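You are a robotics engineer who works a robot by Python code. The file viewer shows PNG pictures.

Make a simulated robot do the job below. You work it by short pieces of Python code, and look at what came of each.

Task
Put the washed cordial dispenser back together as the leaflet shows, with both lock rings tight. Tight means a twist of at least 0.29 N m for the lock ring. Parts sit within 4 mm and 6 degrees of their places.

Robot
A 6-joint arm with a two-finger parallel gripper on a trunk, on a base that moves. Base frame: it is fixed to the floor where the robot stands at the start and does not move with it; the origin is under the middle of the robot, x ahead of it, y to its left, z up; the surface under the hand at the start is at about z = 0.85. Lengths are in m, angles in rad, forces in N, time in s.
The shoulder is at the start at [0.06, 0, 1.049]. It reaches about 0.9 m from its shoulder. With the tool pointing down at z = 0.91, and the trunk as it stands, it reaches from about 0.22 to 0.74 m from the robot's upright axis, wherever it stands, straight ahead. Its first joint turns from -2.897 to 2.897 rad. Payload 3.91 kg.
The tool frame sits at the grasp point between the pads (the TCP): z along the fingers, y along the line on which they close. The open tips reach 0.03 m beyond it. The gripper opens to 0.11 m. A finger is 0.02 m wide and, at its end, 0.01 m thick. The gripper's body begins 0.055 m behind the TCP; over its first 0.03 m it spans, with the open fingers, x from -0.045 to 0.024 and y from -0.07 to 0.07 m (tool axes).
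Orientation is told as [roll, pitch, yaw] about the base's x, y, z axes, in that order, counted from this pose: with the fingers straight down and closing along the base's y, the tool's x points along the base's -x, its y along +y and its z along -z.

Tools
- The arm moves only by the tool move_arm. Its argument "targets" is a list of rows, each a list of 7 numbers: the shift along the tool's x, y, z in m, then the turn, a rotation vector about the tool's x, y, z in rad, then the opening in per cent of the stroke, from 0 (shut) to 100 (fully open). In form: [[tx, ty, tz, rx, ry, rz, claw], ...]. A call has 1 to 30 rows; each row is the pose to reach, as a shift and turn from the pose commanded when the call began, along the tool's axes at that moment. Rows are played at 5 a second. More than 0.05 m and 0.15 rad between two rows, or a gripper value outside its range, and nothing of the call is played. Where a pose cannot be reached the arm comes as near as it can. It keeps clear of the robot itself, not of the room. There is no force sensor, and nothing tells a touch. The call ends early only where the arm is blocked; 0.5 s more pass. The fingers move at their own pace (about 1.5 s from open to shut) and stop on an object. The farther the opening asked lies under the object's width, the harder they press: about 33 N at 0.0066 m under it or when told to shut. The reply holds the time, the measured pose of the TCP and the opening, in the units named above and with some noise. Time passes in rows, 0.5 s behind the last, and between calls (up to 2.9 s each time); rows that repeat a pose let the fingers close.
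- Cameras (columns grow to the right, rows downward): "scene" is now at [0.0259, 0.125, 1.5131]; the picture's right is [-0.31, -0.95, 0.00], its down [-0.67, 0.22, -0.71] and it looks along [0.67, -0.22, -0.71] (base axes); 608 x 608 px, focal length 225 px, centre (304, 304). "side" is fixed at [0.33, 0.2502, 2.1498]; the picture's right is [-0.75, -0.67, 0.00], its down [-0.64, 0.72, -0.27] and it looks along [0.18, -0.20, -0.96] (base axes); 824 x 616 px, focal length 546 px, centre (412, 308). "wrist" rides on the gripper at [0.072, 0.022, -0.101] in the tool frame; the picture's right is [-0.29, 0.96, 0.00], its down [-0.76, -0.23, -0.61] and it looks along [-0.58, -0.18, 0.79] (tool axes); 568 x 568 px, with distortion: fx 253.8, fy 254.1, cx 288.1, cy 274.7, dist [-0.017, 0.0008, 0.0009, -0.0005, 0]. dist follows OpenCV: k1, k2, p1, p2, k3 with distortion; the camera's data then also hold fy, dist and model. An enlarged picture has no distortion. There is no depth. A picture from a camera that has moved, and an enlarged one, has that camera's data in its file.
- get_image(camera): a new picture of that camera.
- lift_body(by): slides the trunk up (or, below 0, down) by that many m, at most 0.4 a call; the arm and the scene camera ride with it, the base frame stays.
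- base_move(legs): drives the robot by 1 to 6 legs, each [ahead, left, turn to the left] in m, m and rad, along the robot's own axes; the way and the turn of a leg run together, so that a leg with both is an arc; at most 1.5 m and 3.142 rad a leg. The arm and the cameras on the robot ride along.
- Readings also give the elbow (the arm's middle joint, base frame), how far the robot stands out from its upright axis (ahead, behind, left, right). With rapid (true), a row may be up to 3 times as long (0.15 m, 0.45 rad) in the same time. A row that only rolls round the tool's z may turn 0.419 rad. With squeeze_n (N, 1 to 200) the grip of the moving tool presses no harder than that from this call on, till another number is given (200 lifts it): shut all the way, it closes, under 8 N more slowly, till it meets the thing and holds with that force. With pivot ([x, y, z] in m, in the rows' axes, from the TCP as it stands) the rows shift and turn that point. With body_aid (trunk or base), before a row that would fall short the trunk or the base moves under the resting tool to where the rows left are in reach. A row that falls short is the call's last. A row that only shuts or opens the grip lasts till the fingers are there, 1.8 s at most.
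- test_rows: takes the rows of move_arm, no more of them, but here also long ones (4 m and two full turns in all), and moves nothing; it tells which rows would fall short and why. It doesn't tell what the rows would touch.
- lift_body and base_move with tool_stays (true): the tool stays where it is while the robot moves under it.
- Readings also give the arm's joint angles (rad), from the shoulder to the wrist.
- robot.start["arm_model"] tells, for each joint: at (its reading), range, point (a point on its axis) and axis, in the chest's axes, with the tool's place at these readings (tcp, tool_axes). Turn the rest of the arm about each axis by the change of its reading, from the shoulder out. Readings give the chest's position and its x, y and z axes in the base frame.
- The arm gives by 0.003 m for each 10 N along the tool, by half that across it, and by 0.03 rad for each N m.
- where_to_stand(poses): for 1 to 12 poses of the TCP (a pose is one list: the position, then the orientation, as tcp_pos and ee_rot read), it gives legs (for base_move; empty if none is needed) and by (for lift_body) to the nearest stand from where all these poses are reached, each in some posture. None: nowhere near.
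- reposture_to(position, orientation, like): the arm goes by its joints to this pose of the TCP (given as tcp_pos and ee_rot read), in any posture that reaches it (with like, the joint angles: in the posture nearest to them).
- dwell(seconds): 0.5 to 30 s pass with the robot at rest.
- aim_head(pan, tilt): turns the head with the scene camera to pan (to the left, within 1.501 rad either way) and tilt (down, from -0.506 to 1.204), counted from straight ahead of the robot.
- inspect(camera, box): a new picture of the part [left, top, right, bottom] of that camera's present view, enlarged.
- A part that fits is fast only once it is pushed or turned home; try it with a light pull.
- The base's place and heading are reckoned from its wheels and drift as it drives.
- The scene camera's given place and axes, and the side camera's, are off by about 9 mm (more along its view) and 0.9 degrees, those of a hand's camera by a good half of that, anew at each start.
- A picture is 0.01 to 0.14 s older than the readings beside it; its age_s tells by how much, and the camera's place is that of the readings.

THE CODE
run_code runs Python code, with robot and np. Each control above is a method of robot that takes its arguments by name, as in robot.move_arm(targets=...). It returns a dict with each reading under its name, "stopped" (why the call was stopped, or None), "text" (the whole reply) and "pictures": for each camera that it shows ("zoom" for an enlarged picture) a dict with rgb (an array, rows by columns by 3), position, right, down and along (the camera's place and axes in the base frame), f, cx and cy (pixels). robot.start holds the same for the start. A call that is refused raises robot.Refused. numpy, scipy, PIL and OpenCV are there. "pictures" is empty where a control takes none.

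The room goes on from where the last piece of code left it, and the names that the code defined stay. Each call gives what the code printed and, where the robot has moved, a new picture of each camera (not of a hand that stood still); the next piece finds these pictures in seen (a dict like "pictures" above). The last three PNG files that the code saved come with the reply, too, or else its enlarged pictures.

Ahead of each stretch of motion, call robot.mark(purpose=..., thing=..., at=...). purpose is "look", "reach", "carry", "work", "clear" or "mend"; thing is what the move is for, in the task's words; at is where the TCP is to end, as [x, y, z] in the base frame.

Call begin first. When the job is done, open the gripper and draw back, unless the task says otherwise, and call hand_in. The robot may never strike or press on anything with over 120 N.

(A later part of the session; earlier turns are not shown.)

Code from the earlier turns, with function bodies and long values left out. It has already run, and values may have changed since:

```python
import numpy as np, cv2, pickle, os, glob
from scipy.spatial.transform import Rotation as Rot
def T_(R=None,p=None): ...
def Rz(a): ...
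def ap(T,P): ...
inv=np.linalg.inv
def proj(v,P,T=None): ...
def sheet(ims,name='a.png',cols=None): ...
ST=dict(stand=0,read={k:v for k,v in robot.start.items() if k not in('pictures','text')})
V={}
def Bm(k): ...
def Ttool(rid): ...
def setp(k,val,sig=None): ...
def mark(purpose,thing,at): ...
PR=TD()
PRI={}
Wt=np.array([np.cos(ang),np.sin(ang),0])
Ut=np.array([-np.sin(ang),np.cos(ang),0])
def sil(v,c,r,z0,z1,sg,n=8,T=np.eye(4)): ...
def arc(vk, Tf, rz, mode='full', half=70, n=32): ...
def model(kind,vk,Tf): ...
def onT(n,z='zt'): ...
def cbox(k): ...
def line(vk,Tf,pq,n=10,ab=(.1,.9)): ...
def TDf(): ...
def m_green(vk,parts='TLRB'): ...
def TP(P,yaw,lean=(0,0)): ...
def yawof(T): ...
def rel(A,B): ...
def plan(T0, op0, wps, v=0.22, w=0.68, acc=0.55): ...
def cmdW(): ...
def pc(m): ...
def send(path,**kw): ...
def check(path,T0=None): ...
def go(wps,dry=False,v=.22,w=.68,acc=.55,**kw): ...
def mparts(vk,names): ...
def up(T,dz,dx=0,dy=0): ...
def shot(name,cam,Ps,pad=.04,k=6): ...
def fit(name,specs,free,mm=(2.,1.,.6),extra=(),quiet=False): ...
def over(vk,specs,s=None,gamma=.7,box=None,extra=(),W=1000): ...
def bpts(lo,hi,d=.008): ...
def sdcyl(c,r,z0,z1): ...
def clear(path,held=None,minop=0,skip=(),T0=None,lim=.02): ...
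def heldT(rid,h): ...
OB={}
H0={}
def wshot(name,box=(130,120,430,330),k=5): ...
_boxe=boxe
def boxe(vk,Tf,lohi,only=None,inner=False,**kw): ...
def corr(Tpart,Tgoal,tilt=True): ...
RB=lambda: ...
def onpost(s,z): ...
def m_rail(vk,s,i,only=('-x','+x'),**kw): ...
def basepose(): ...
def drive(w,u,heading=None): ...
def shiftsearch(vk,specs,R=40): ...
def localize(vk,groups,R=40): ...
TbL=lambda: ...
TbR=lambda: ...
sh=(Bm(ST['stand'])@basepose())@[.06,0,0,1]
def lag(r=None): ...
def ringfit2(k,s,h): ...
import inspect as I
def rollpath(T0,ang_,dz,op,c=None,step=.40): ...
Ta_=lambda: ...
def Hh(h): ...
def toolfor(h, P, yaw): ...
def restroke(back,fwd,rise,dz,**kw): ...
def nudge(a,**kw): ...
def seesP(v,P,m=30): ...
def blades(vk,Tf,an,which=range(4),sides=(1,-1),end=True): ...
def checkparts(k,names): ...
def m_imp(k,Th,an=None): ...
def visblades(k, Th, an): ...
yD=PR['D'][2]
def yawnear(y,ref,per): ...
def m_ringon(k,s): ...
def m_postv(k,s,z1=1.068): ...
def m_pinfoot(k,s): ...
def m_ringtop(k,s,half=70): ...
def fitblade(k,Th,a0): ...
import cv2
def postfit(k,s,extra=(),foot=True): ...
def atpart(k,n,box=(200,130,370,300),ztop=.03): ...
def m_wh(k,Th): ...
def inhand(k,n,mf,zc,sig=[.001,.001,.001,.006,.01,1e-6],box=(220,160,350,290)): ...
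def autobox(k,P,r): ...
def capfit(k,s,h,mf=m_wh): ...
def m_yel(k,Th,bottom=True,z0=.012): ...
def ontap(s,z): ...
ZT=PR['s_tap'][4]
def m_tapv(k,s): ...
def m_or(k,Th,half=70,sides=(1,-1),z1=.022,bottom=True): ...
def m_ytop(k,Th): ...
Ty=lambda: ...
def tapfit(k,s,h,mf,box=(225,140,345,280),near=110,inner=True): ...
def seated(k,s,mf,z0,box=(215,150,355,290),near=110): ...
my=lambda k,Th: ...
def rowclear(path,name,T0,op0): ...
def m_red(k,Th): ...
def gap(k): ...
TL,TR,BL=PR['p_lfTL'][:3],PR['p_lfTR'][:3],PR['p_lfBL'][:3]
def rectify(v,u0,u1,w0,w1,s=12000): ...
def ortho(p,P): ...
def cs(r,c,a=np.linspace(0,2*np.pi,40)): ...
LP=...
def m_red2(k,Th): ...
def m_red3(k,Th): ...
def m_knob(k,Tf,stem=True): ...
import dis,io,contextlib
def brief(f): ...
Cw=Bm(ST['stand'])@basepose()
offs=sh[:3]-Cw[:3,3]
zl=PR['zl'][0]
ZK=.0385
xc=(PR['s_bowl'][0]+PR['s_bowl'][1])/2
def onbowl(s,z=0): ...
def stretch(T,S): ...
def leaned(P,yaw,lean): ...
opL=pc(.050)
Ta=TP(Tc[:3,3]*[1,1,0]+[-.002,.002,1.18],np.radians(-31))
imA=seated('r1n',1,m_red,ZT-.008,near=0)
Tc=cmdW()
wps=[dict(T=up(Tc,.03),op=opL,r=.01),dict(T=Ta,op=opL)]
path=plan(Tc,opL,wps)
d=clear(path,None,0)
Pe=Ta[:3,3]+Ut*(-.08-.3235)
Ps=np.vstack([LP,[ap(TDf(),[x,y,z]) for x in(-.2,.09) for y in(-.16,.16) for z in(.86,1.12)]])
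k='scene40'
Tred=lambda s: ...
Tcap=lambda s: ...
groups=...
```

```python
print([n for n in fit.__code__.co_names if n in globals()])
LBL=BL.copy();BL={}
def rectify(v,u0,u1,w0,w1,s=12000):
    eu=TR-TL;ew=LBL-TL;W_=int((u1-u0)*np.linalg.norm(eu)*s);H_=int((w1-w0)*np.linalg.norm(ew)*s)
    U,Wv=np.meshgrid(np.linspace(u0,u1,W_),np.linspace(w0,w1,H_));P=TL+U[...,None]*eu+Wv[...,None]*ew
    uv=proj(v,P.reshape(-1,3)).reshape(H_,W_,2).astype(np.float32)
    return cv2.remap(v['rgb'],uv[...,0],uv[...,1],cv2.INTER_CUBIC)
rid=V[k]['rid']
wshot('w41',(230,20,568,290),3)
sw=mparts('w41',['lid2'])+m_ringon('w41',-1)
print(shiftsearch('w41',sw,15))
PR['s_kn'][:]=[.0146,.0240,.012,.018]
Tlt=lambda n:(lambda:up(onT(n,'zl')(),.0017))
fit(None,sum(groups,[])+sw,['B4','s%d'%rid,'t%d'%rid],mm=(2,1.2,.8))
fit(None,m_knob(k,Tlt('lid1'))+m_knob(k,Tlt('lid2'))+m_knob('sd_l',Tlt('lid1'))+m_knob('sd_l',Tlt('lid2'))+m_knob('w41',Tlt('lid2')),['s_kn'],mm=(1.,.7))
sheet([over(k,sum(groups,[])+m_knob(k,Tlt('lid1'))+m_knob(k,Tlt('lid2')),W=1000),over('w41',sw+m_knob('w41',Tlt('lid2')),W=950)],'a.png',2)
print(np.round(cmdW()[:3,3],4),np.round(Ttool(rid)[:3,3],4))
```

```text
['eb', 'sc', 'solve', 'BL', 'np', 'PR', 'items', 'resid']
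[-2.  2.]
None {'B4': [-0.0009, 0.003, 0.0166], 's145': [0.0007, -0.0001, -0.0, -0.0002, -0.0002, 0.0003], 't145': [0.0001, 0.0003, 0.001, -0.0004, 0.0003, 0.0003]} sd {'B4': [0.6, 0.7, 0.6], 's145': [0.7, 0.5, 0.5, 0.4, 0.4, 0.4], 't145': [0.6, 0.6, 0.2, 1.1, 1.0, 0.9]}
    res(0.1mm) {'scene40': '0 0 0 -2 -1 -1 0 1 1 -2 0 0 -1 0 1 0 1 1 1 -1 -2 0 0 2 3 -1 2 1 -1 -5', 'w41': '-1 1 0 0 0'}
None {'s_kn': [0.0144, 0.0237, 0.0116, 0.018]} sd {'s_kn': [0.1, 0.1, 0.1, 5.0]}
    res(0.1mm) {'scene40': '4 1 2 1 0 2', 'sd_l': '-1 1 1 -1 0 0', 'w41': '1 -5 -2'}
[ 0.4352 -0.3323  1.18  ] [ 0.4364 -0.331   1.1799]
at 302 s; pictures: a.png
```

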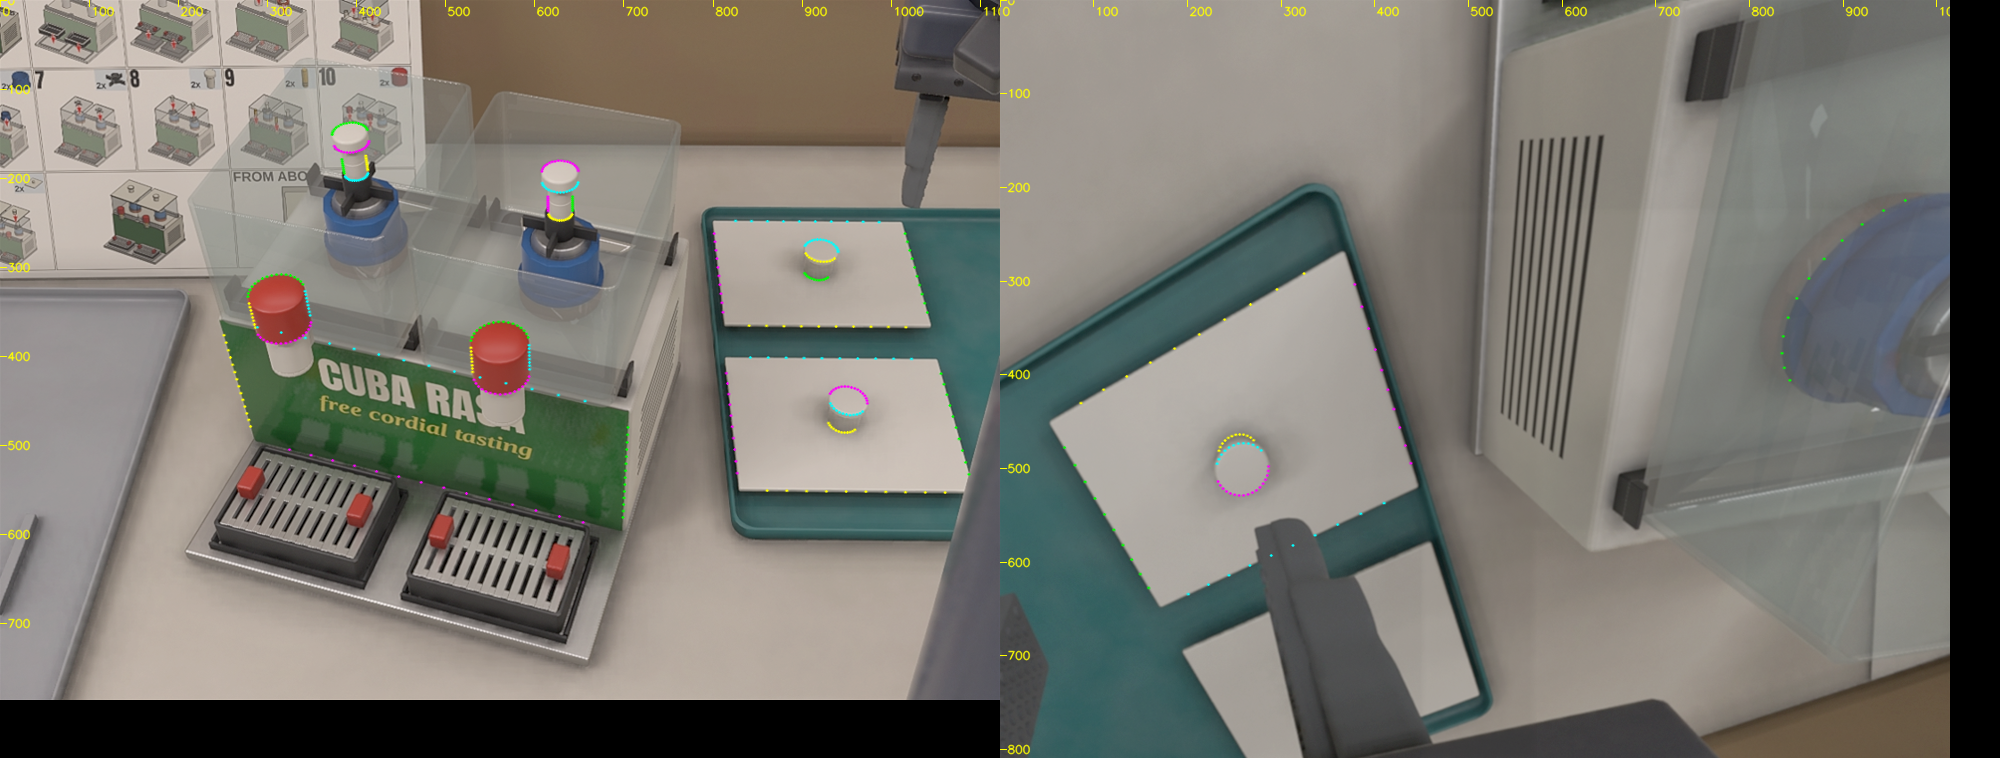

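```python
import types
def allnames(co):
    s=set(co.co_names)
    for c_ in co.co_consts:
        if isinstance(c_,types.CodeType): s|=allnames(c_)
    return s
mine={'f','L','A','P','S','G','c','o','u','v','x','z','dy','zh','zp','zl','zt','names','res','acc','obs','cs','im','TL','TR','I','Cw','offs','a','b','d','e','p','n','s','C','col','sp','sf','st','sw','k','h','op','cl','xc','Ps','Pm','Pn','Pl','Tl','gap','my','bl','best','H_','W_','uv','lean','yaw','groups','fs','Pf'}
for n_,f_ in list(globals().items()):
    if isinstance(f_,types.FunctionType) and f_.__globals__ is globals():
        u_=set(i.argval for co in [f_.__code__]+[c_ for c_ in f_.__code__.co_consts if isinstance(c_,types.CodeType)] for i in dis.get_instructions(co) if i.opname=='LOAD_GLOBAL')&mine
        if u_: print(n_,u_,end=' | ')
print()
Cw=Bm(ST['stand'])@basepose();sh=np.r_[Cw[:3,3]+offs,1];print(sh,Cw[:3,3]@Wt,Cw[:3,3]@Ut)
ST['cmd']=T_(p=[.0006,.0002,0])@ST['cmd']
Tc=cmdW()
Gl=TP(np.r_[PR['lid2'][:2],zl+ZK],np.radians(-31))
wps=[dict(T=up(Gl,.08),op=opL,r=.06),dict(T=Gl,op=opL,v=.15)]
path=plan(Tc,opL,wps);print(check(path));d=clear(path,None,0,skip=('lid2',),lim=.05)
```

```text
nudge {'cl'} | restroke {'cl'} | atpart {'zt'} | rectify {'TL', 'TR'} | onbowl {'xc'} | 
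[ 0.037  -0.0805  1.144   1.    ] 0.004127946947068305 -0.08357862559957688
rows 10 qmin [ 0.52  0.51  1.21  0.    0.88 -0.02  0.  ] qmax [0.572 1.056 1.282 0.001 1.358 0.033 0.   ] dq [0.01 0.08 0.02 0.   0.08 0.01]
True
clear mm: {'fing-table': np.float64(23.4)}
at 302 s; pictures: none, as the robot has not moved
```

```python
mark('reach','lid',Gl[:3,3])
go(wps)
def m_lid(k,Tf): return boxe(k,Tf,cbox('s_lid'))
def m_kn(k,Tf,far=60): 
    Tt=lambda:Tf()@T_(p=[0,0,.0017]);S=lambda:PR['s_kn']
    return [arc(k,Tt,lambda:(S()[0],S()[1]-.0004),'far',far),arc(k,Tt,lambda:(S()[2],0),'near',50)]
k='l2a';wshot(k,(40,0,540,340),3);rid=V[k]['rid']
sp=m_lid(k,onT('lid2','zl'))+m_kn(k,onT('lid2','zl'))
print(shiftsearch(k,sp,15))
fit(None,sp,['t%d'%rid],mm=(2,1,.6))
print('lid in tool',np.round((inv(Ttool(rid))@onT('lid2','zl')())[:3,3]*1e3,1),'tool-cmd',np.round((Ttool(rid)[:3,3]-cmdW()[:3,3])*1e3,1))
sheet([over(k,sp,W=1500)],'a.png',1)
```

```text
rows 10 qmin [ 0.52  0.51  1.21  0.    0.88 -0.02  0.  ] qmax [0.572 1.056 1.282 0.001 1.358 0.033 0.   ] dq [0.01 0.08 0.02 0.   0.08 0.01]
t=304.4 stop: None tcp [ 0.5128 -0.3442  0.9071] yaw -30.9 op 0.0493 | read-cmd mm [ 2.8 -1.2 -0.8] mrad [-3.8 -2.3  2.6] q [0.52, 1.05, 0.0, 1.2, -0.0, 0.88, 0.03] chest z 1.143
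[8. 8.]
None {'t146': [0.0017, 0.0009, -0.0015, -0.0004, -0.0002, 0.0001]} sd {'t146': [0.1, 0.1, 0.1, 1.0, 1.1, 0.9]}
    res(0.1mm) {'l2a': '0 -1 -1 0 -2 0'}
lid in tool [ 1.9 -1.2 40.6] tool-cmd [2.1 0.3 2.1]
at 304 s; pictures: scene, wrist, side, a.png
```

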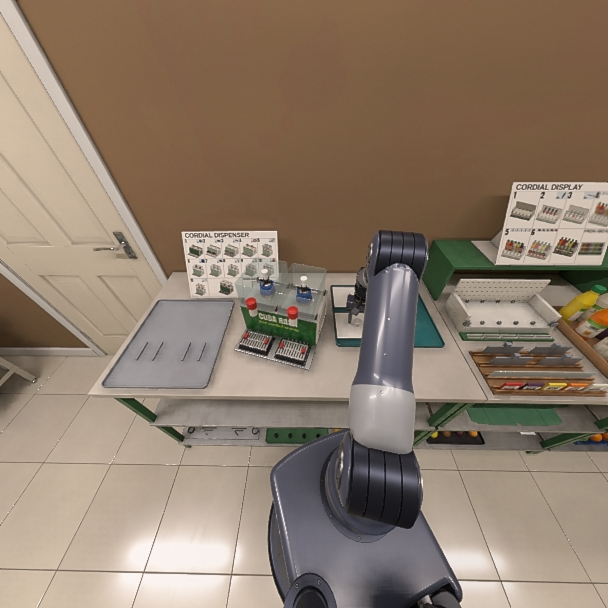

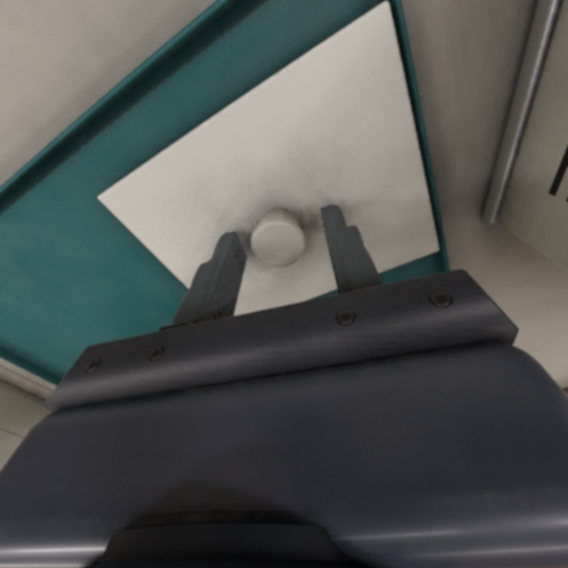

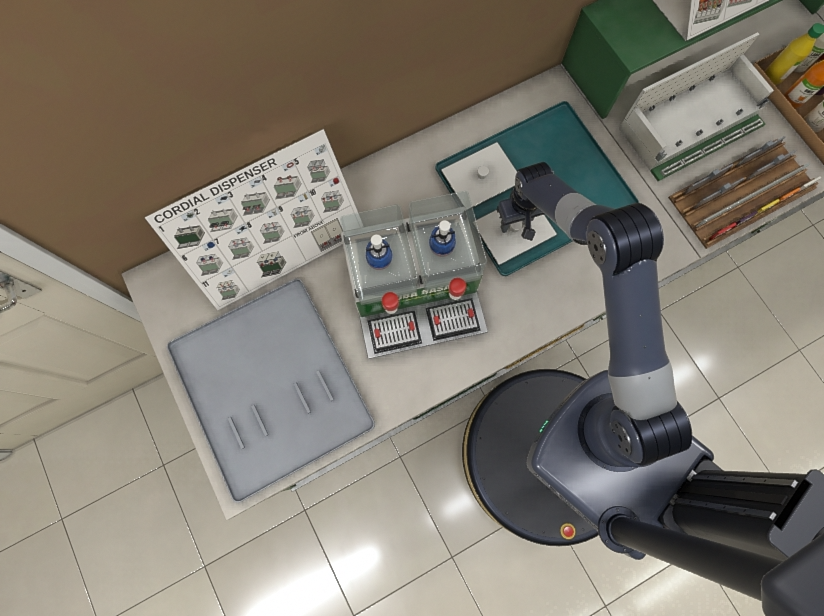

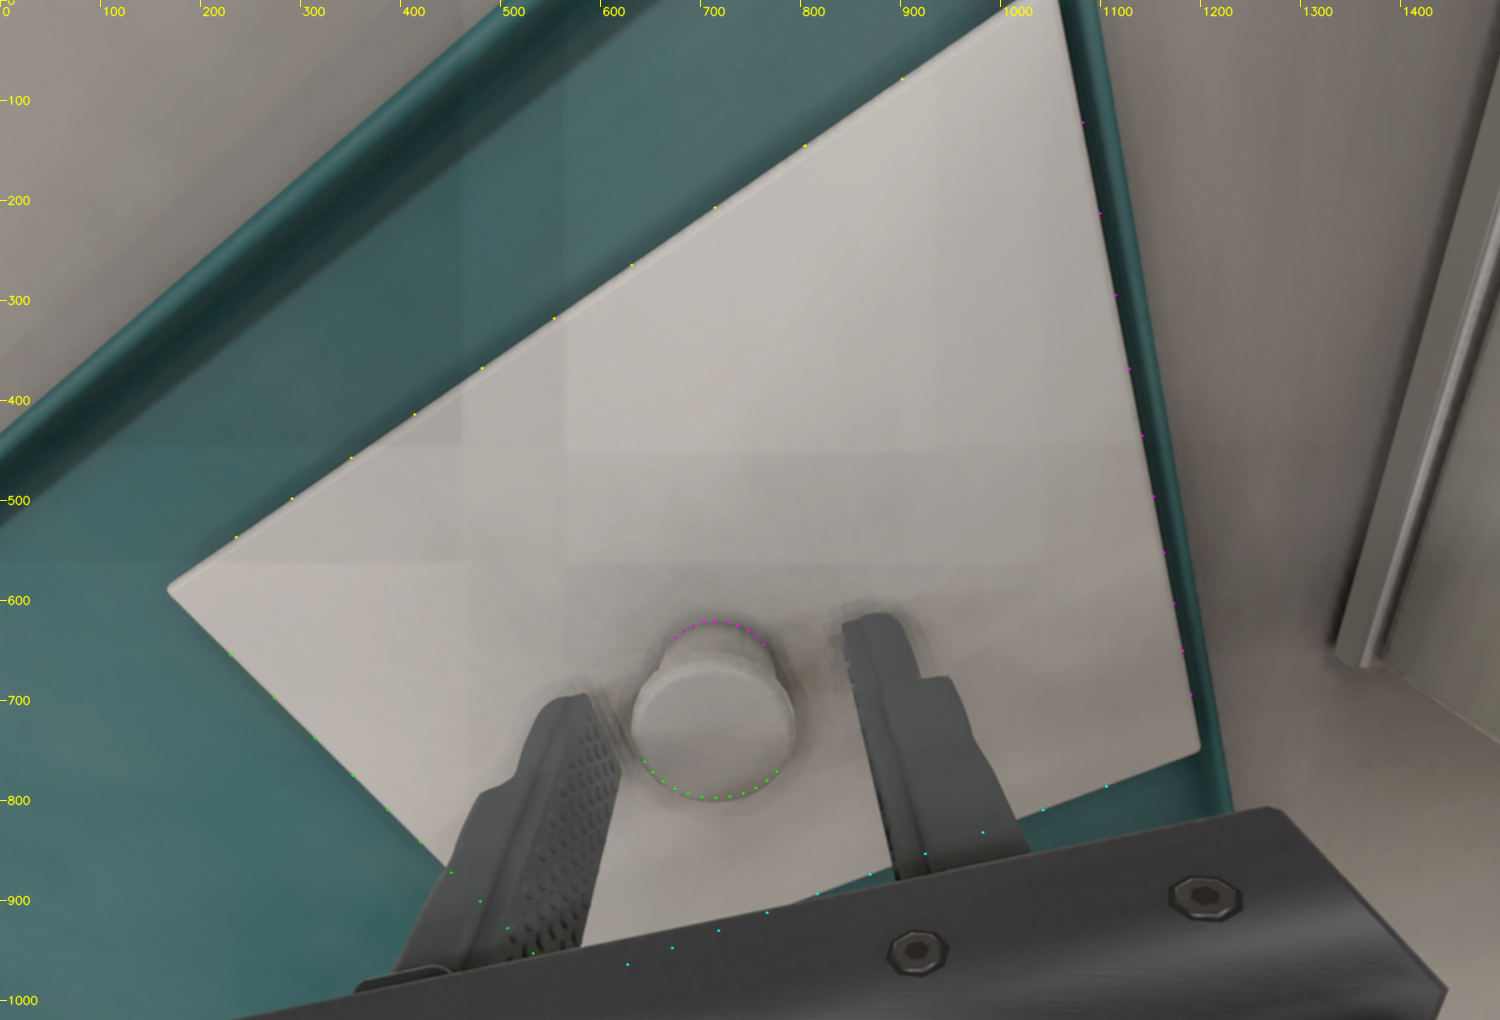

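```python
G=cmdW()@T_(p=[.0014,-.0011,.001])
send([(G,pc(.04)),(G,0)],squeeze_n=32)
k='l2g';wshot(k,(40,0,540,340),3);rid=V[k]['rid']
wshot('l2g2',(215,165,345,295),6)
sp=m_lid(k,onT('lid2','zl'))
fit(None,sp,['t%d'%rid],mm=(2,1,.6))
print('lid in tool',np.round((inv(Ttool(rid))@onT('lid2','zl')())[:3,3]*1e3,1),'tool-cmd',np.round((Ttool(rid)[:3,3]-cmdW()[:3,3])*1e3,1))
sheet([over(k,sp,W=1100),over('l2g2',m_kn('l2g2',onT('lid2','zl')),W=800)],'a.png',2)
```

```text
t=305.2 stop: None tcp [ 0.51   -0.3447  0.9066] yaw -30.7 op 0.0289 | read-cmd mm [ 1.8 -1.5 -0.3] mrad [-3.  -2.9  4.6] q [0.52, 1.05, 0.0, 1.21, -0.0, 0.87, 0.03] chest z 1.143
None {'t147': [0.0008, 0.0006, -0.0005, -0.0, 0.0002, 0.0004]} sd {'t147': [0.1, 0.1, 0.1, 1.1, 1.1, 0.9]}
    res(0.1mm) {'l2g': '0 0 0 0'}
lid in tool [ 0.5  0.  38. ] tool-cmd [2.1 0.1 0.5]
at 305 s; pictures: scene, wrist, side
```

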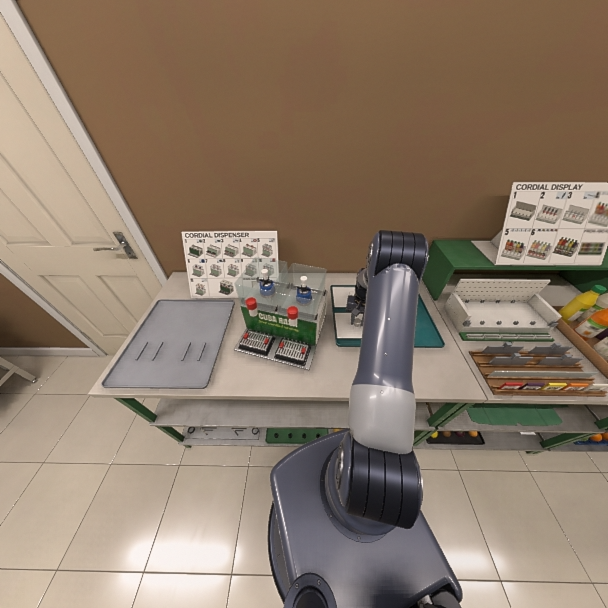

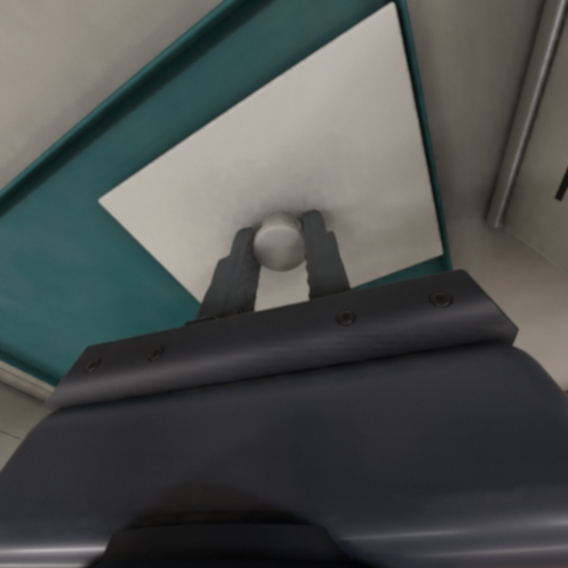

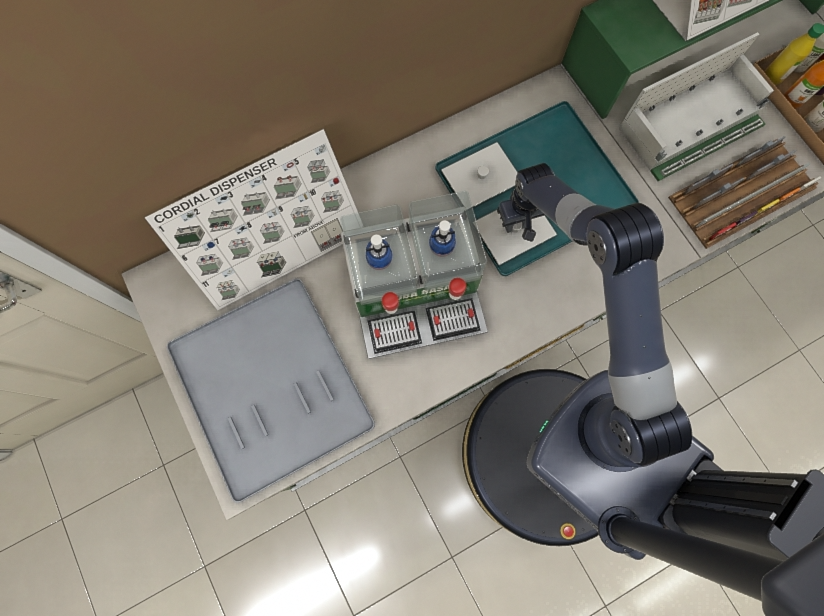

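```python
def holdlid(n,rid):
    h='h_'+n;H0[h]=inv(Ttool(rid))@onT(n,'zl')();setp(h,np.zeros(6),[.0007,.0007,.0007,.02,.02,.01]);OB.pop(n,None);return h
h=holdlid('lid2',rid)
lidpts=np.vstack([bpts([-.0857,-.0658,0],[.0857,.0658,.002]),bpts([-.081,-.061,-.015],[.081,.061,0])])
lidP=ap(Hh(h),lidpts)
Tc=cmdW()
Hv=onbowl(1,.019)@inv(Hh(h));Hv=TP(Hv[:3,3]+[-.001,0,0],yawof(Hv));print(np.round(Hv[:3,3],4),np.degrees(yawof(Hv)))
wps=[dict(T=up(Tc,.045),op=0,r=.02),dict(T=TP([.515,-.325,1.195],np.radians(12)),op=0,r=.045),dict(T=up(Hv,1.193-Hv[2,3]),op=0,r=.015),dict(T=Hv,op=0,v=.1)]
path=plan(Tc,0,wps);print(check(path));d=clear(path,lidP,.029,skip=('table',),lim=.04)
print(np.round([np.r_[p[0][:3,3],np.degrees(yawof(p[0]))] for p in path],3))
```

```text
[ 0.6545 -0.0092  1.1726] 43.40575495303027
rows 17 qmin [-0.1   0.67  0.46 -0.    0.89 -0.67  0.  ] qmax [0.52  1.026 1.224 0.    1.706 0.033 0.   ] dq [0.08 0.08 0.13 0.   0.11 0.13]
True
clear mm: {'held-bowlL': np.float64(4.6), 'held-capL': np.float64(12.1), 'held-bowlR': np.float64(20.7), 'held-house': np.float64(21.8), 'held-rails': np.float64(26.9), 'held-pinL': np.float64(33.1), 'held-capR': np.float64(33.3), 'fing-capL': np.float64(35.2), 'held-lid1': np.float64(39.1)}
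[[  0.508  -0.343   0.918 -31.   ]
 [  0.508  -0.343   0.95  -31.   ]
 [  0.509  -0.34    0.993 -23.688]
 [  0.511  -0.337   1.037 -16.023]
 [  0.512  -0.334   1.08   -8.357]
 [  0.513  -0.33    1.123  -0.691]
 [  0.515  -0.326   1.165   6.988]
 [  0.524  -0.304   1.192  13.844]
 [  0.542  -0.264   1.195  18.052]
 [  0.559  -0.224   1.194  22.008]
 [  0.577  -0.185   1.194  25.964]
 [  0.595  -0.145   1.194  29.92 ]
 [  0.612  -0.105   1.194  33.876]
 [  0.63   -0.065   1.193  37.831]
 [  0.646  -0.027   1.193  41.588]
 [  0.654  -0.01    1.183  43.406]
 [  0.654  -0.009   1.173  43.406]]
at 305 s; pictures: none, as the robot has not moved
```

```python
mark('carry','lid (left bowl)',up(Hv,-.019)[:3,3])
go(wps)
k='l2h';wshot(k,(0,0,568,345),3);rid=V[k]['rid'];Th=heldT(rid,h)
LQ=np.array([ap(onbowl(s),[x,y,z]) for s in(1,-1) for x in(-.12,.09) for y in(-.07,.07) for z in(-.06,.04)])
shot('sc_l2','scene',LQ,.01);shot('sd_l2','side',LQ,.01)
print(shiftsearch(k,m_lid(k,Th),15))
sf=model('red',k,Tred(1))+model('red',k,Tred(-1))+model('wh',k,Tcap(-1))+m_ringon(k,-1)
sheet([over(k,m_lid(k,Th)+sf,W=1700)],'a.png',1)
sheet([over('sc_l2',m_lid('sc_l2',Th),W=900),over('sd_l2',m_lid('sd_l2',Th),W=900)],'b.png',2)
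```

```text
rows 17 qmin [-0.1   0.67  0.46 -0.    0.89 -0.67  0.  ] qmax [0.52  1.026 1.224 0.    1.706 0.033 0.   ] dq [0.08 0.08 0.13 0.   0.11 0.13]
t=309.7 stop: None tcp [ 0.6555 -0.0103  1.1721] yaw 43.3 op 0.0289 | read-cmd mm [ 1.  -1.2 -0.5] mrad [-3.7 -3.4 -2. ] q [-0.1, 0.97, 0.0, 0.5, -0.0, 1.67, -0.64] chest z 1.144
[0. 0.]
at 310 s; pictures: scene, wrist, side, a.png, b.png
```

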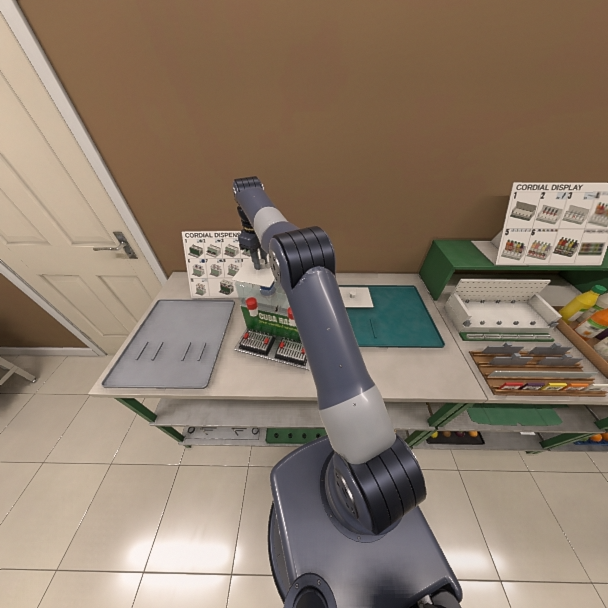

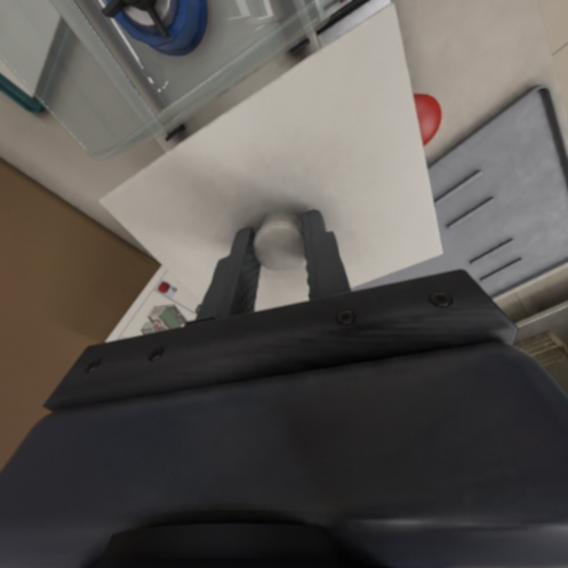

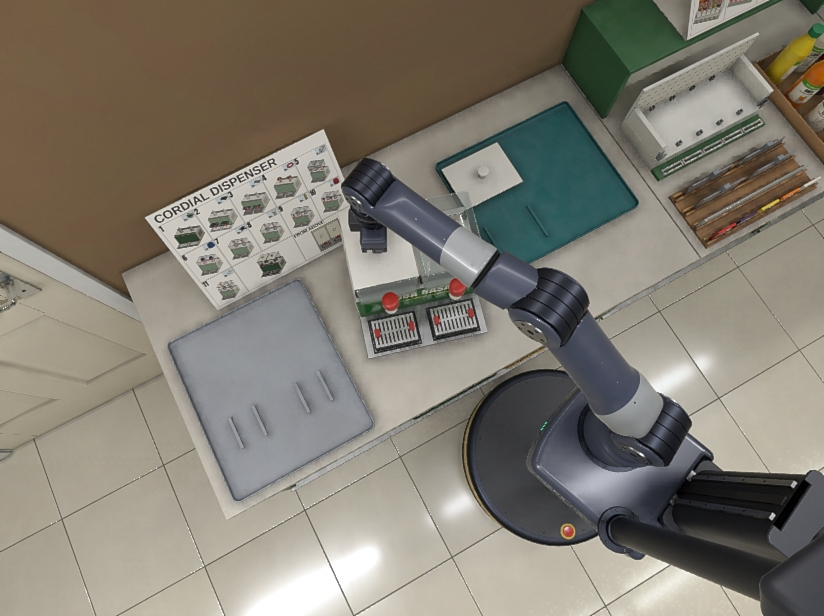

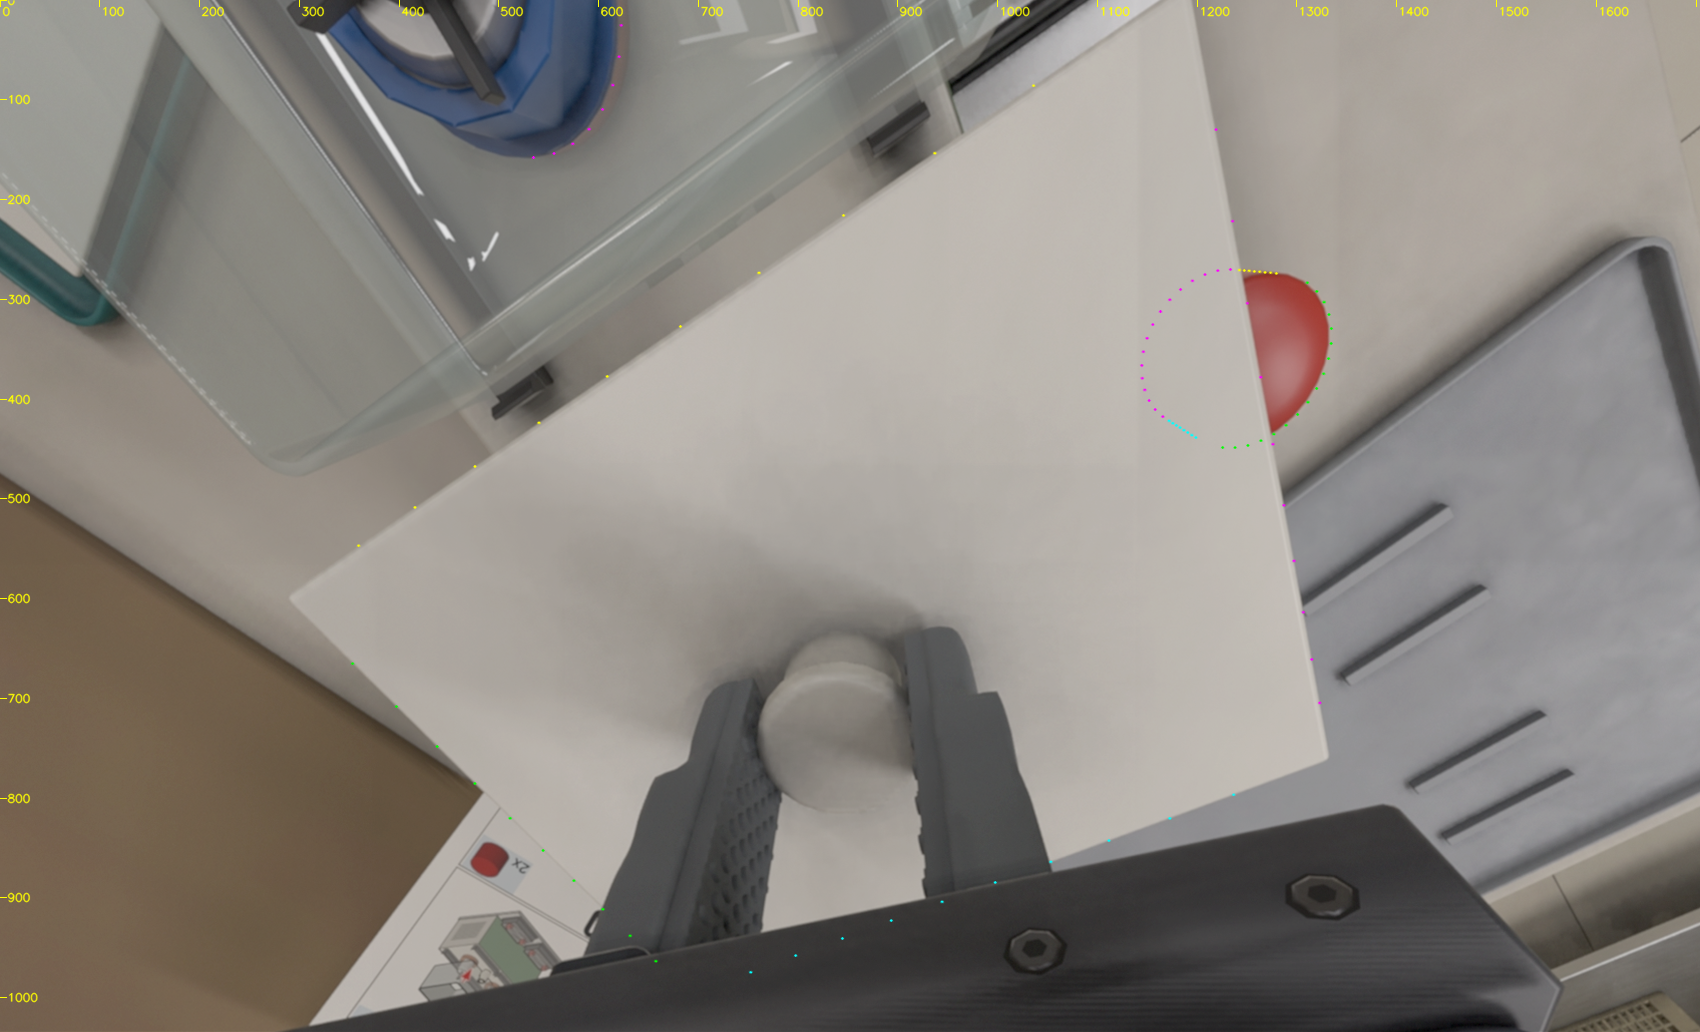

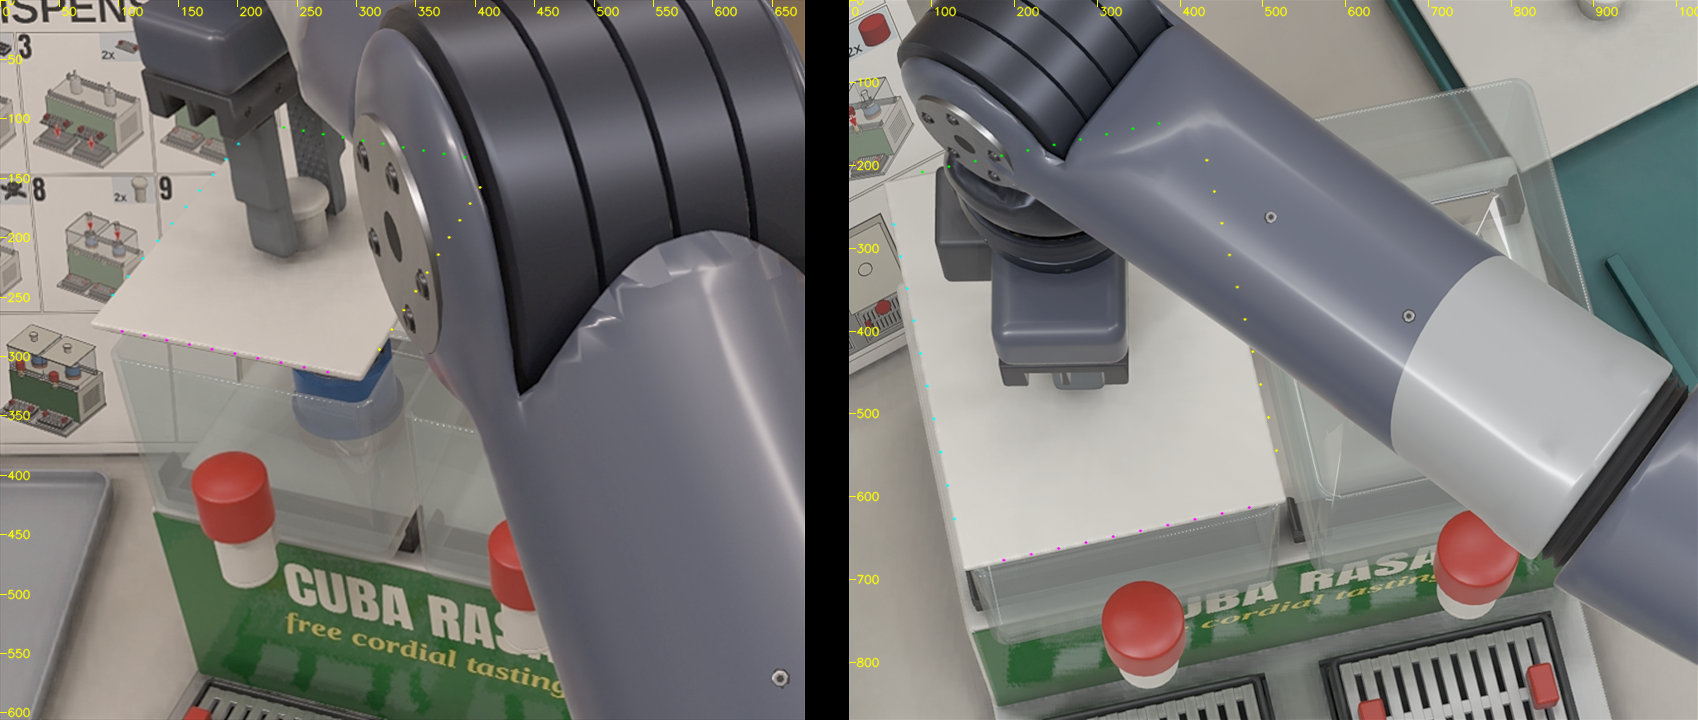

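```python
def onbowl(s,z=0):
    Tb=(TbL if s>0 else TbR)();return T_(Rz(np.arctan2(Tb[1,0],Tb[0,0])),ap(Tb,[xc,0,0])*[1,1,0]+[0,0,1.1156+z])
def lidedges(k,Tf,idx): s=m_lid(k,Tf);return [s[i] for i in idx]
def part_(spec,a,b):
    vk,fn=spec;return (vk,lambda:(lambda P:P[int(a*len(P)):int(b*len(P))])(fn()))
def seg(k,Tf,p,q,n=24): return (k,lambda:ap(Tf(),np.linspace(p,q,n)))
S_=lambda:PR['s_red']
sw=[arc(k,Tred(1),lambda:(S_()[0],S_()[1]),'far',45),arc(k,lambda:onpost(-1,1.0138),lambda:(PR['s_blue'][3],0),(75,185))]+m_lid(k,Th)
a_,b_=PR['s_lid'][:2]/2
ss=model('red','sc_l2',Tred(1))+[seg('sc_l2',Th,[-a_,b_-.005,0],[-a_,-b_+.005,0]),seg('sc_l2',Th,[-a_+.005,b_,.0017],[.02,b_,.0017]),seg('sc_l2',Th,[-a_+.003,-b_,.0017],[-.05,-b_,.0017],10)]
sd=model('red','sd_l2',Tred(1))+[seg('sd_l2',Th,[-a_,b_-.005,0],[-a_,-b_+.005,0]),seg('sd_l2',Th,[-a_+.005,b_,.0017],[.07,b_,.0017]),seg('sd_l2',Th,[-a_+.003,-b_,.0017],[-.02,-b_,.0017],14)]
fit(None,sw,['t%d'%rid,h],mm=(1.5,.8,.5));print('wrist only',np.round(rel(onbowl(1),Th())*1e3,1))
fit(None,sw+ss+sd,['t%d'%rid,'s%d'%rid,h],mm=(1.5,.8,.6));print('all',np.round(rel(onbowl(1),Th())*1e3,1),'tool-cmd',np.round((Ttool(rid)[:3,3]-cmdW()[:3,3])*1e3,1))
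rimL=lambda k_:[seg(k_,lambda:onbowl(1),[-.0833,.058,0],[-.0833,-.058,0],30),seg(k_,lambda:onbowl(1),[-.078,.0642,0],[0,.0642,0]),seg(k_,lambda:onbowl(1),[-.078,-.0642,0],[0,-.0642,0])]
sheet([over('sc_l2',ss+rimL('sc_l2'),W=950,box=(50,180,400,560)),over('sd_l2',sd+rimL('sd_l2'),W=950,box=(80,400,580,800))],'b.png',2)
```

```text
Traceback (most recent call last):
  File "code193", line 12, in <module>
    fit(None,sw,['t%d'%rid,h],mm=(1.5,.8,.5));print('wrist only',np.round(rel(onbowl(1),Th())*1e3,1))
    ~~~^^^^^^^^^^^^^^^^^^^^^^^^^^^^^^^^^^^^^^
ValueError: setting an array element with a sequence. The requested array has an inhomogeneous shape after 1 dimensions. The detected shape was (2,) + inhomogeneous part.
at 310 s; pictures: none, as the robot has not moved
```

```python
for i,s_ in enumerate(sw):
    try: print(i,s_[1]().shape)
    except Exception as e_: print(i,'ERR',e_)
brief(m_rail);brief(boxe)
print(type(S_),PR['s_blue'],PR[h],PRI[h])
```

```text
0 (9, 3)
1 (11, 3)
2 ERR setting an array element with a sequence. The requested array has an inhomogeneous shape after 1 dimensions. The detected shape was (2,) + inhomogeneous part.
3 ERR setting an array element with a sequence. The requested array has an inhomogeneous shape after 1 dimensions. The detected shape was (2,) + inhomogeneous part.
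4 ERR setting an array element with a sequence. The requested array has an inhomogeneous shape after 1 dimensions. The detected shape was (2,) + inhomogeneous part.
5 ERR setting an array element with a sequence. The requested array has an inhomogeneous shape after 1 dimensions. The detected shape was (2,) + inhomogeneous part.
m_rail <code object <lambda> at 0x7fa263592b10, file "code64", line 3> >S boxe + NULL vk postT + NULL s S i <code object <lambda> at 0x7fa265971630, file "code64", line 4> 'only' list + NULL only kw

boxe _boxe + NULL vk, Tf lohi 'only' only None auto + NULL vk, Tf lohi, only inner kw

<class 'function'> [0.0206 0.0259 0.0348 0.0298] [0. 0. 0. 0. 0. 0.] (array([0., 0., 0., 0., 0., 0.]), array([0.0007, 0.0007, 0.0007, 0.02  , 0.02  , 0.01  ]))
at 310 s; pictures: none, as the robot has not moved
```

```python
def briefco(co,ind=0):
    out=[]
    for ins in dis.get_instructions(co):
        if ins.opname.startswith(('LOAD_','STORE_','BINARY_OP','CALL','KW_')) and ins.argrepr and 'code object' not in ins.argrepr: out.append(('>' if ins.opname.startswith('STORE') else '')+ins.argrepr.replace(' + NULL|self','').replace(' + NULL',''))
    print(' '*ind,co.co_name,' '.join(out)[:1200])
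    for c_ in co.co_consts:
        if isinstance(c_,types.CodeType): briefco(c_,ind+2)
briefco(_boxe.__code__)
for n_,f_ in list(globals().items()):
    if isinstance(f_,types.FunctionType) and 'seg' in allnames(f_.__code__): print(n_,end=' ')
briefco(m_green.__code__)
```

```text
boxe ap inv Tf Tv V vk None 3 3 >c lohi >lo >hi >out c hi lo >vis (0, 1) >a (1, -1) >s (1, -1) >zs s 0 '+' '-' 'xy' a + zs 0 'T' 'B' + >nm only nm, only vis a, s vis 2 zs a, s zs Tf ab lohi n >f out append vk, f out
   <lambda> s 0 c a hi a c a lo a
   f lohi >lo, hi np array lo float >p np array hi float >q s 0 hi, a lo, a p, a q, a zs 0 hi 2 lo 2 p 2 q 2 ap Tf seg p, q n ab INTRINSIC_LIST_TO_TUPLE
sil poly12 line _rbox _boxe  m_green >S >o S S S S ('T', 'L', 'R', 'B') >d parts k >k line vk TDf d, k 14 >k >k
   <lambda> PR 's_gr'
   <lambda> S 0 S 1 S 2 S 0 S 1 S 2
   <lambda> S 0 S 1 0.87 S 0 S 1 0.995
   <lambda> S 0 S 1 0.87 S 0 S 1 0.995
   <lambda> S 0 S 1 S 3 S 0 S 1 S 3
at 310 s; pictures: none, as the robot has not moved
```

```python
briefco(line.__code__);briefco(sil.__code__);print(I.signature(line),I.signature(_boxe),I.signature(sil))
```

```text
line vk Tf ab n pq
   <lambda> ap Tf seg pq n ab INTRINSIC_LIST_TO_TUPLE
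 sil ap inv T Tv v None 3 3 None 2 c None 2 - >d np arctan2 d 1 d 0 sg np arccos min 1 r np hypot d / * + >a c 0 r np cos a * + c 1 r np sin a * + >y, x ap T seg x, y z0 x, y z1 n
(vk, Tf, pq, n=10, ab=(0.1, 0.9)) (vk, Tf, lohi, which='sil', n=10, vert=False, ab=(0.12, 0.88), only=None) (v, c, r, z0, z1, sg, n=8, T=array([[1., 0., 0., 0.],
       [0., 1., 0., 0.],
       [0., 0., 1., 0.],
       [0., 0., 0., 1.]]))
at 310 s; pictures: none, as the robot has not moved
```

```python
def seg(p,q,n=10,a=.1,b=.9):
    p=np.array(p,float);q=np.array(q,float);return p+np.linspace(a,b,n)[:,None]*(q-p)
def edge3(k,Tf,p,q,n=24): return (k,lambda:ap(Tf(),np.linspace(p,q,n)))
sw=[arc(k,Tred(1),lambda:(S_()[0],S_()[1]),'far',45),arc(k,lambda:onpost(-1,1.0138),lambda:(PR['s_blue'][3],0),(75,185))]+m_lid(k,Th)
ss=model('red','sc_l2',Tred(1))+[edge3('sc_l2',Th,[-a_,b_-.005,0],[-a_,-b_+.005,0]),edge3('sc_l2',Th,[-a_+.005,b_,.0017],[.02,b_,.0017]),edge3('sc_l2',Th,[-a_+.003,-b_,.0017],[-.05,-b_,.0017],10)]
sd=model('red','sd_l2',Tred(1))+[edge3('sd_l2',Th,[-a_,b_-.005,0],[-a_,-b_+.005,0]),edge3('sd_l2',Th,[-a_+.005,b_,.0017],[.07,b_,.0017]),edge3('sd_l2',Th,[-a_+.003,-b_,.0017],[-.02,-b_,.0017],14)]
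fit(None,sw,['t%d'%rid,h],mm=(1.5,.8,.5));print('wrist only',np.round(rel(onbowl(1),Th())*1e3,1))
fit(None,sw+ss+sd,['t%d'%rid,'s%d'%rid,h],mm=(1.5,.8,.6));print('all',np.round(rel(onbowl(1),Th())*1e3,1),'tool-cmd',np.round((Ttool(rid)[:3,3]-cmdW()[:3,3])*1e3,1))
rimL=lambda k_:[edge3(k_,lambda:onbowl(1),[-.0833,.058,0],[-.0833,-.058,0],30),edge3(k_,lambda:onbowl(1),[-.078,.0642,0],[0,.0642,0]),edge3(k_,lambda:onbowl(1),[-.078,-.0642,0],[0,-.0642,0])]
sheet([over('sc_l2',ss+rimL('sc_l2'),W=950,box=(50,180,400,560)),over('sd_l2',sd+rimL('sd_l2'),W=950,box=(80,400,580,800))],'b.png',2)
```

```text
None {'h_lid2': [0.0001, 0.0001, -0.0002, -0.0015, 0.0026, 0.0008], 't148': [-0.0001, 0.0004, -0.0002, -0.0002, -0.0, 0.0001]} sd {'h_lid2': [0.2, 0.1, 0.1, 3.9, 4.5, 1.7], 't148': [0.3, 0.3, 0.6, 1.2, 1.2, 1.2]}
    res(0.1mm) {'l2h': '0 _ 0 0 0 -1'}
wrist only [ 0.3 -0.5 19.1 -6.2 -0.  -8.3]
None {'h_lid2': [-0.0, 0.0002, -0.0003, -0.0014, -0.0004, -0.0014], 's148': [-0.0004, 0.0001, -0.0002, 0.0, -0.0001, -0.0001], 't148': [-0.0003, 0.0007, 0.0004, -0.0002, 0.0001, 0.0003]} sd {'h_lid2': [0.1, 0.1, 0.1, 2.4, 2.9, 1.3], 's148': [0.4, 0.4, 0.8, 0.5, 0.5, 0.5], 't148': [0.1, 0.2, 0.3, 1.1, 1.1, 1.0]}
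    res(0.1mm) {'l2h': '0 _ 0 0 0 -1', 'sc_l2': '0 -1 0 -1 11 0 _', 'sd_l2': '0 -1 0 4 0 -3 2'}
all [ -0.   -0.1  18.3  -6.2  -3.1 -10.8] tool-cmd [ 0.9 -0.  -0.4]
at 310 s; pictures: b.png
```

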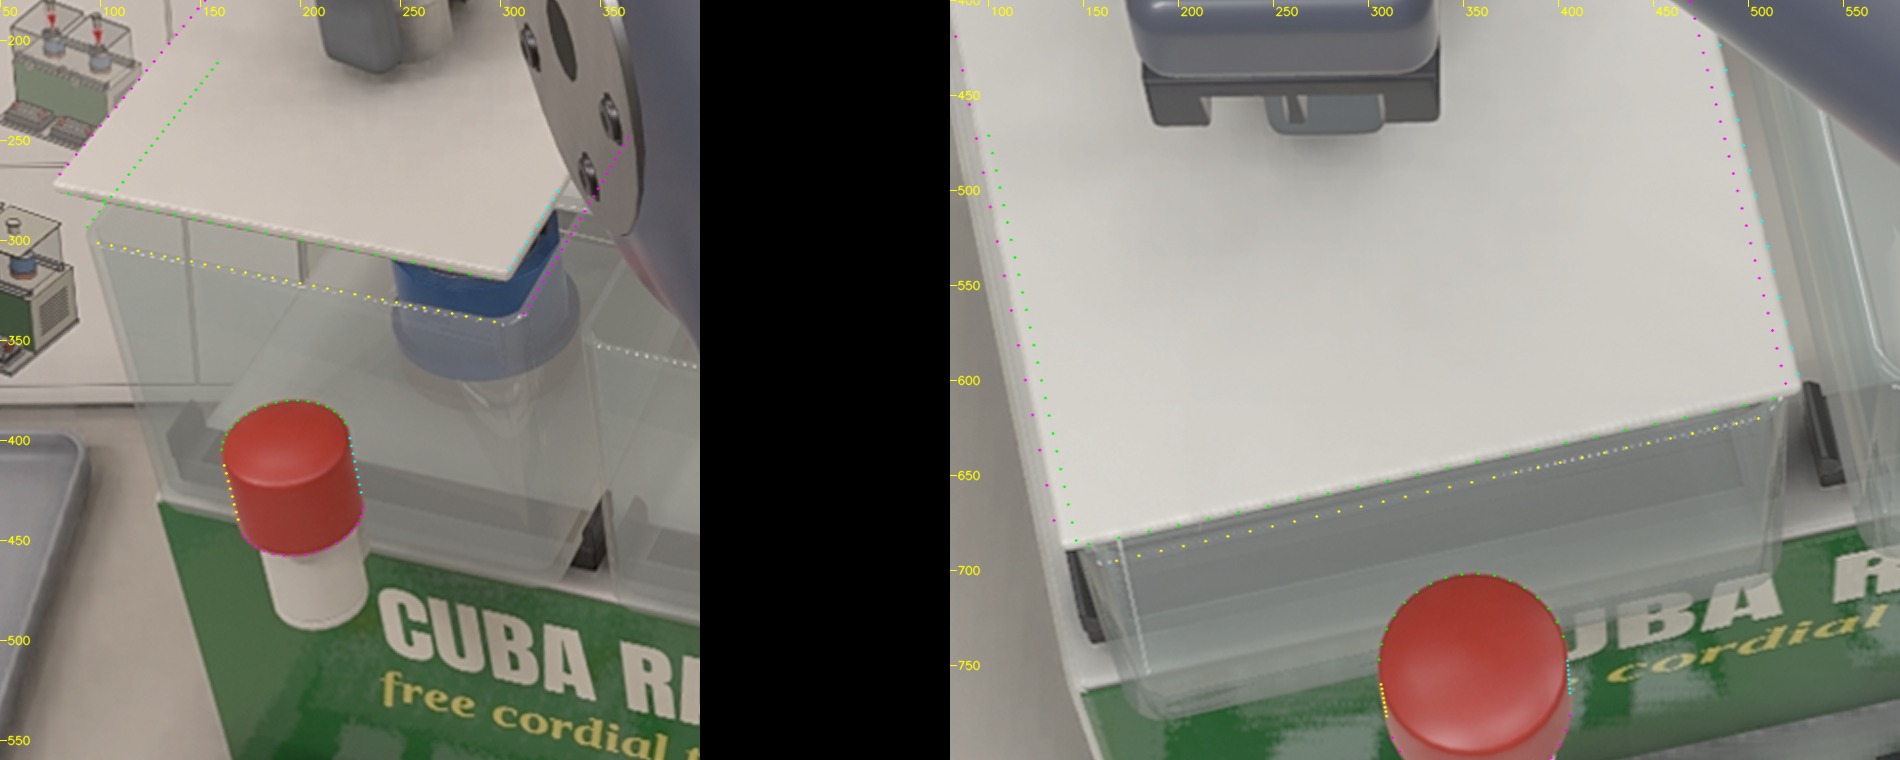

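```python
ZRIM=1.1147
def onbowl(s,z=0):
    Tb=(TbL if s>0 else TbR)();return T_(Rz(np.arctan2(Tb[1,0],Tb[0,0])),ap(Tb,[xc,0,0])*[1,1,0]+[0,0,ZRIM+z])
l0=lag()
T1=corr(Th(),onbowl(1,.013));T2=up(T1,-.0127)
go([dict(T=T1,op=0,r=.002,v=.05),dict(T=T2,op=0,v=.035)])
print('lag',l0,lag())
def lidfit(k,s,h,held=True,side=True):
    wshot(k,(0,0,568,345),3);rid=V[k]['rid']
    shot('sc_'+k,'scene',LQ,.01);shot('sd_'+k,'side',LQ,.01)
    hh='hh';H0[hh]=Hh(h);setp(hh,np.zeros(6),[.001,.001,.001,.03,.03,.01]);Th=heldT(rid,hh)
    return rid,Th
k='l2i';rid,Th=lidfit(k,1,h)
def specsL(k,Th):
    sw=[arc(k,Tred(1),lambda:(S_()[0],S_()[1]),'far',45)]+m_lid(k,Th);a,b='sc_'+k,'sd_'+k
    ss=model('red',a,Tred(1))+[edge3(a,Th,[-a_,b_-.005,.0017],[-a_,-b_+.005,.0017])][:0]+[edge3(a,Th,[-a_+.005,b_,.0017],[.02,b_,.0017]),edge3(a,Th,[-a_,b_-.005,-.0005],[-a_,-b_+.005,-.0005])]
    sd=model('red',b,Tred(1))+[edge3(b,Th,[-a_,b_-.005,0],[-a_,-b_+.005,0]),edge3(b,Th,[-a_+.005,b_,.0017],[.07,b_,.0017]),edge3(b,Th,[-a_+.003,-b_,.0017],[-.02,-b_,.0017],14)]
    return sw,ss,sd
sw,ss,sd=specsL(k,Th)
fit(None,sw+ss+sd,['t%d'%rid,'s%d'%rid,'hh'],mm=(2,1.,.6));print('lid',np.round(rel(onbowl(1),Th())*1e3,1),'tool-cmd',np.round((Ttool(rid)[:3,3]-cmdW()[:3,3])*1e3,1))
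sheet([over('sc_'+k,ss,W=950,box=(50,180,400,560)),over('sd_'+k,sd,W=950,box=(80,400,580,800))],'b.png',2)
```

```text
move mm/mrad [ 0.   0.1 -6.2  6.8 -1.  10.8]
rows 3 qmin [-0.1   0.97  0.52  0.01  1.61 -0.66  0.  ] qmax [-0.099  0.97   0.558  0.007  1.646 -0.657  0.   ] dq [0.   0.   0.02 0.   0.02 0.  ]
t=310.6 stop: None tcp [ 0.6561 -0.0091  1.1549] yaw 43.8 op 0.0289 | read-cmd mm [1.6 0.3 1.3] mrad [-4.1 -3.3 -3.9] q [-0.1, 0.97, 0.0, 0.55, 0.0, 1.61, -0.65] chest z 1.144
lag 0.00034445115987580266 0.0019376050986750215
None {'hh': [-0.0001, -0.0, 0.0001, -0.0024, 0.0004, -0.0002], 's149': [-0.0004, 0.0001, -0.0001, 0.0, -0.0001, -0.0001], 't149': [0.0001, 0.0005, 0.0001, -0.0002, 0.0001, -0.0001]} sd {'hh': [0.1, 0.1, 0.1, 2.9, 3.0, 1.4], 's149': [0.4, 0.4, 0.9, 0.5, 0.5, 0.5], 't149': [0.1, 0.2, 0.3, 1.1, 1.2, 1.0]}
    res(0.1mm) {'l2i': '0 0 0 0 0', 'sc_l2i': '0 -1 1 -1 -1 12', 'sd_l2i': '0 -1 0 4 0 -2 2'}
lid [-0.   0.   2.1 -1.9 -0.2 -2.2] tool-cmd [ 0.9 -0.   1.3]
at 311 s; pictures: scene, wrist, side, b.png
```

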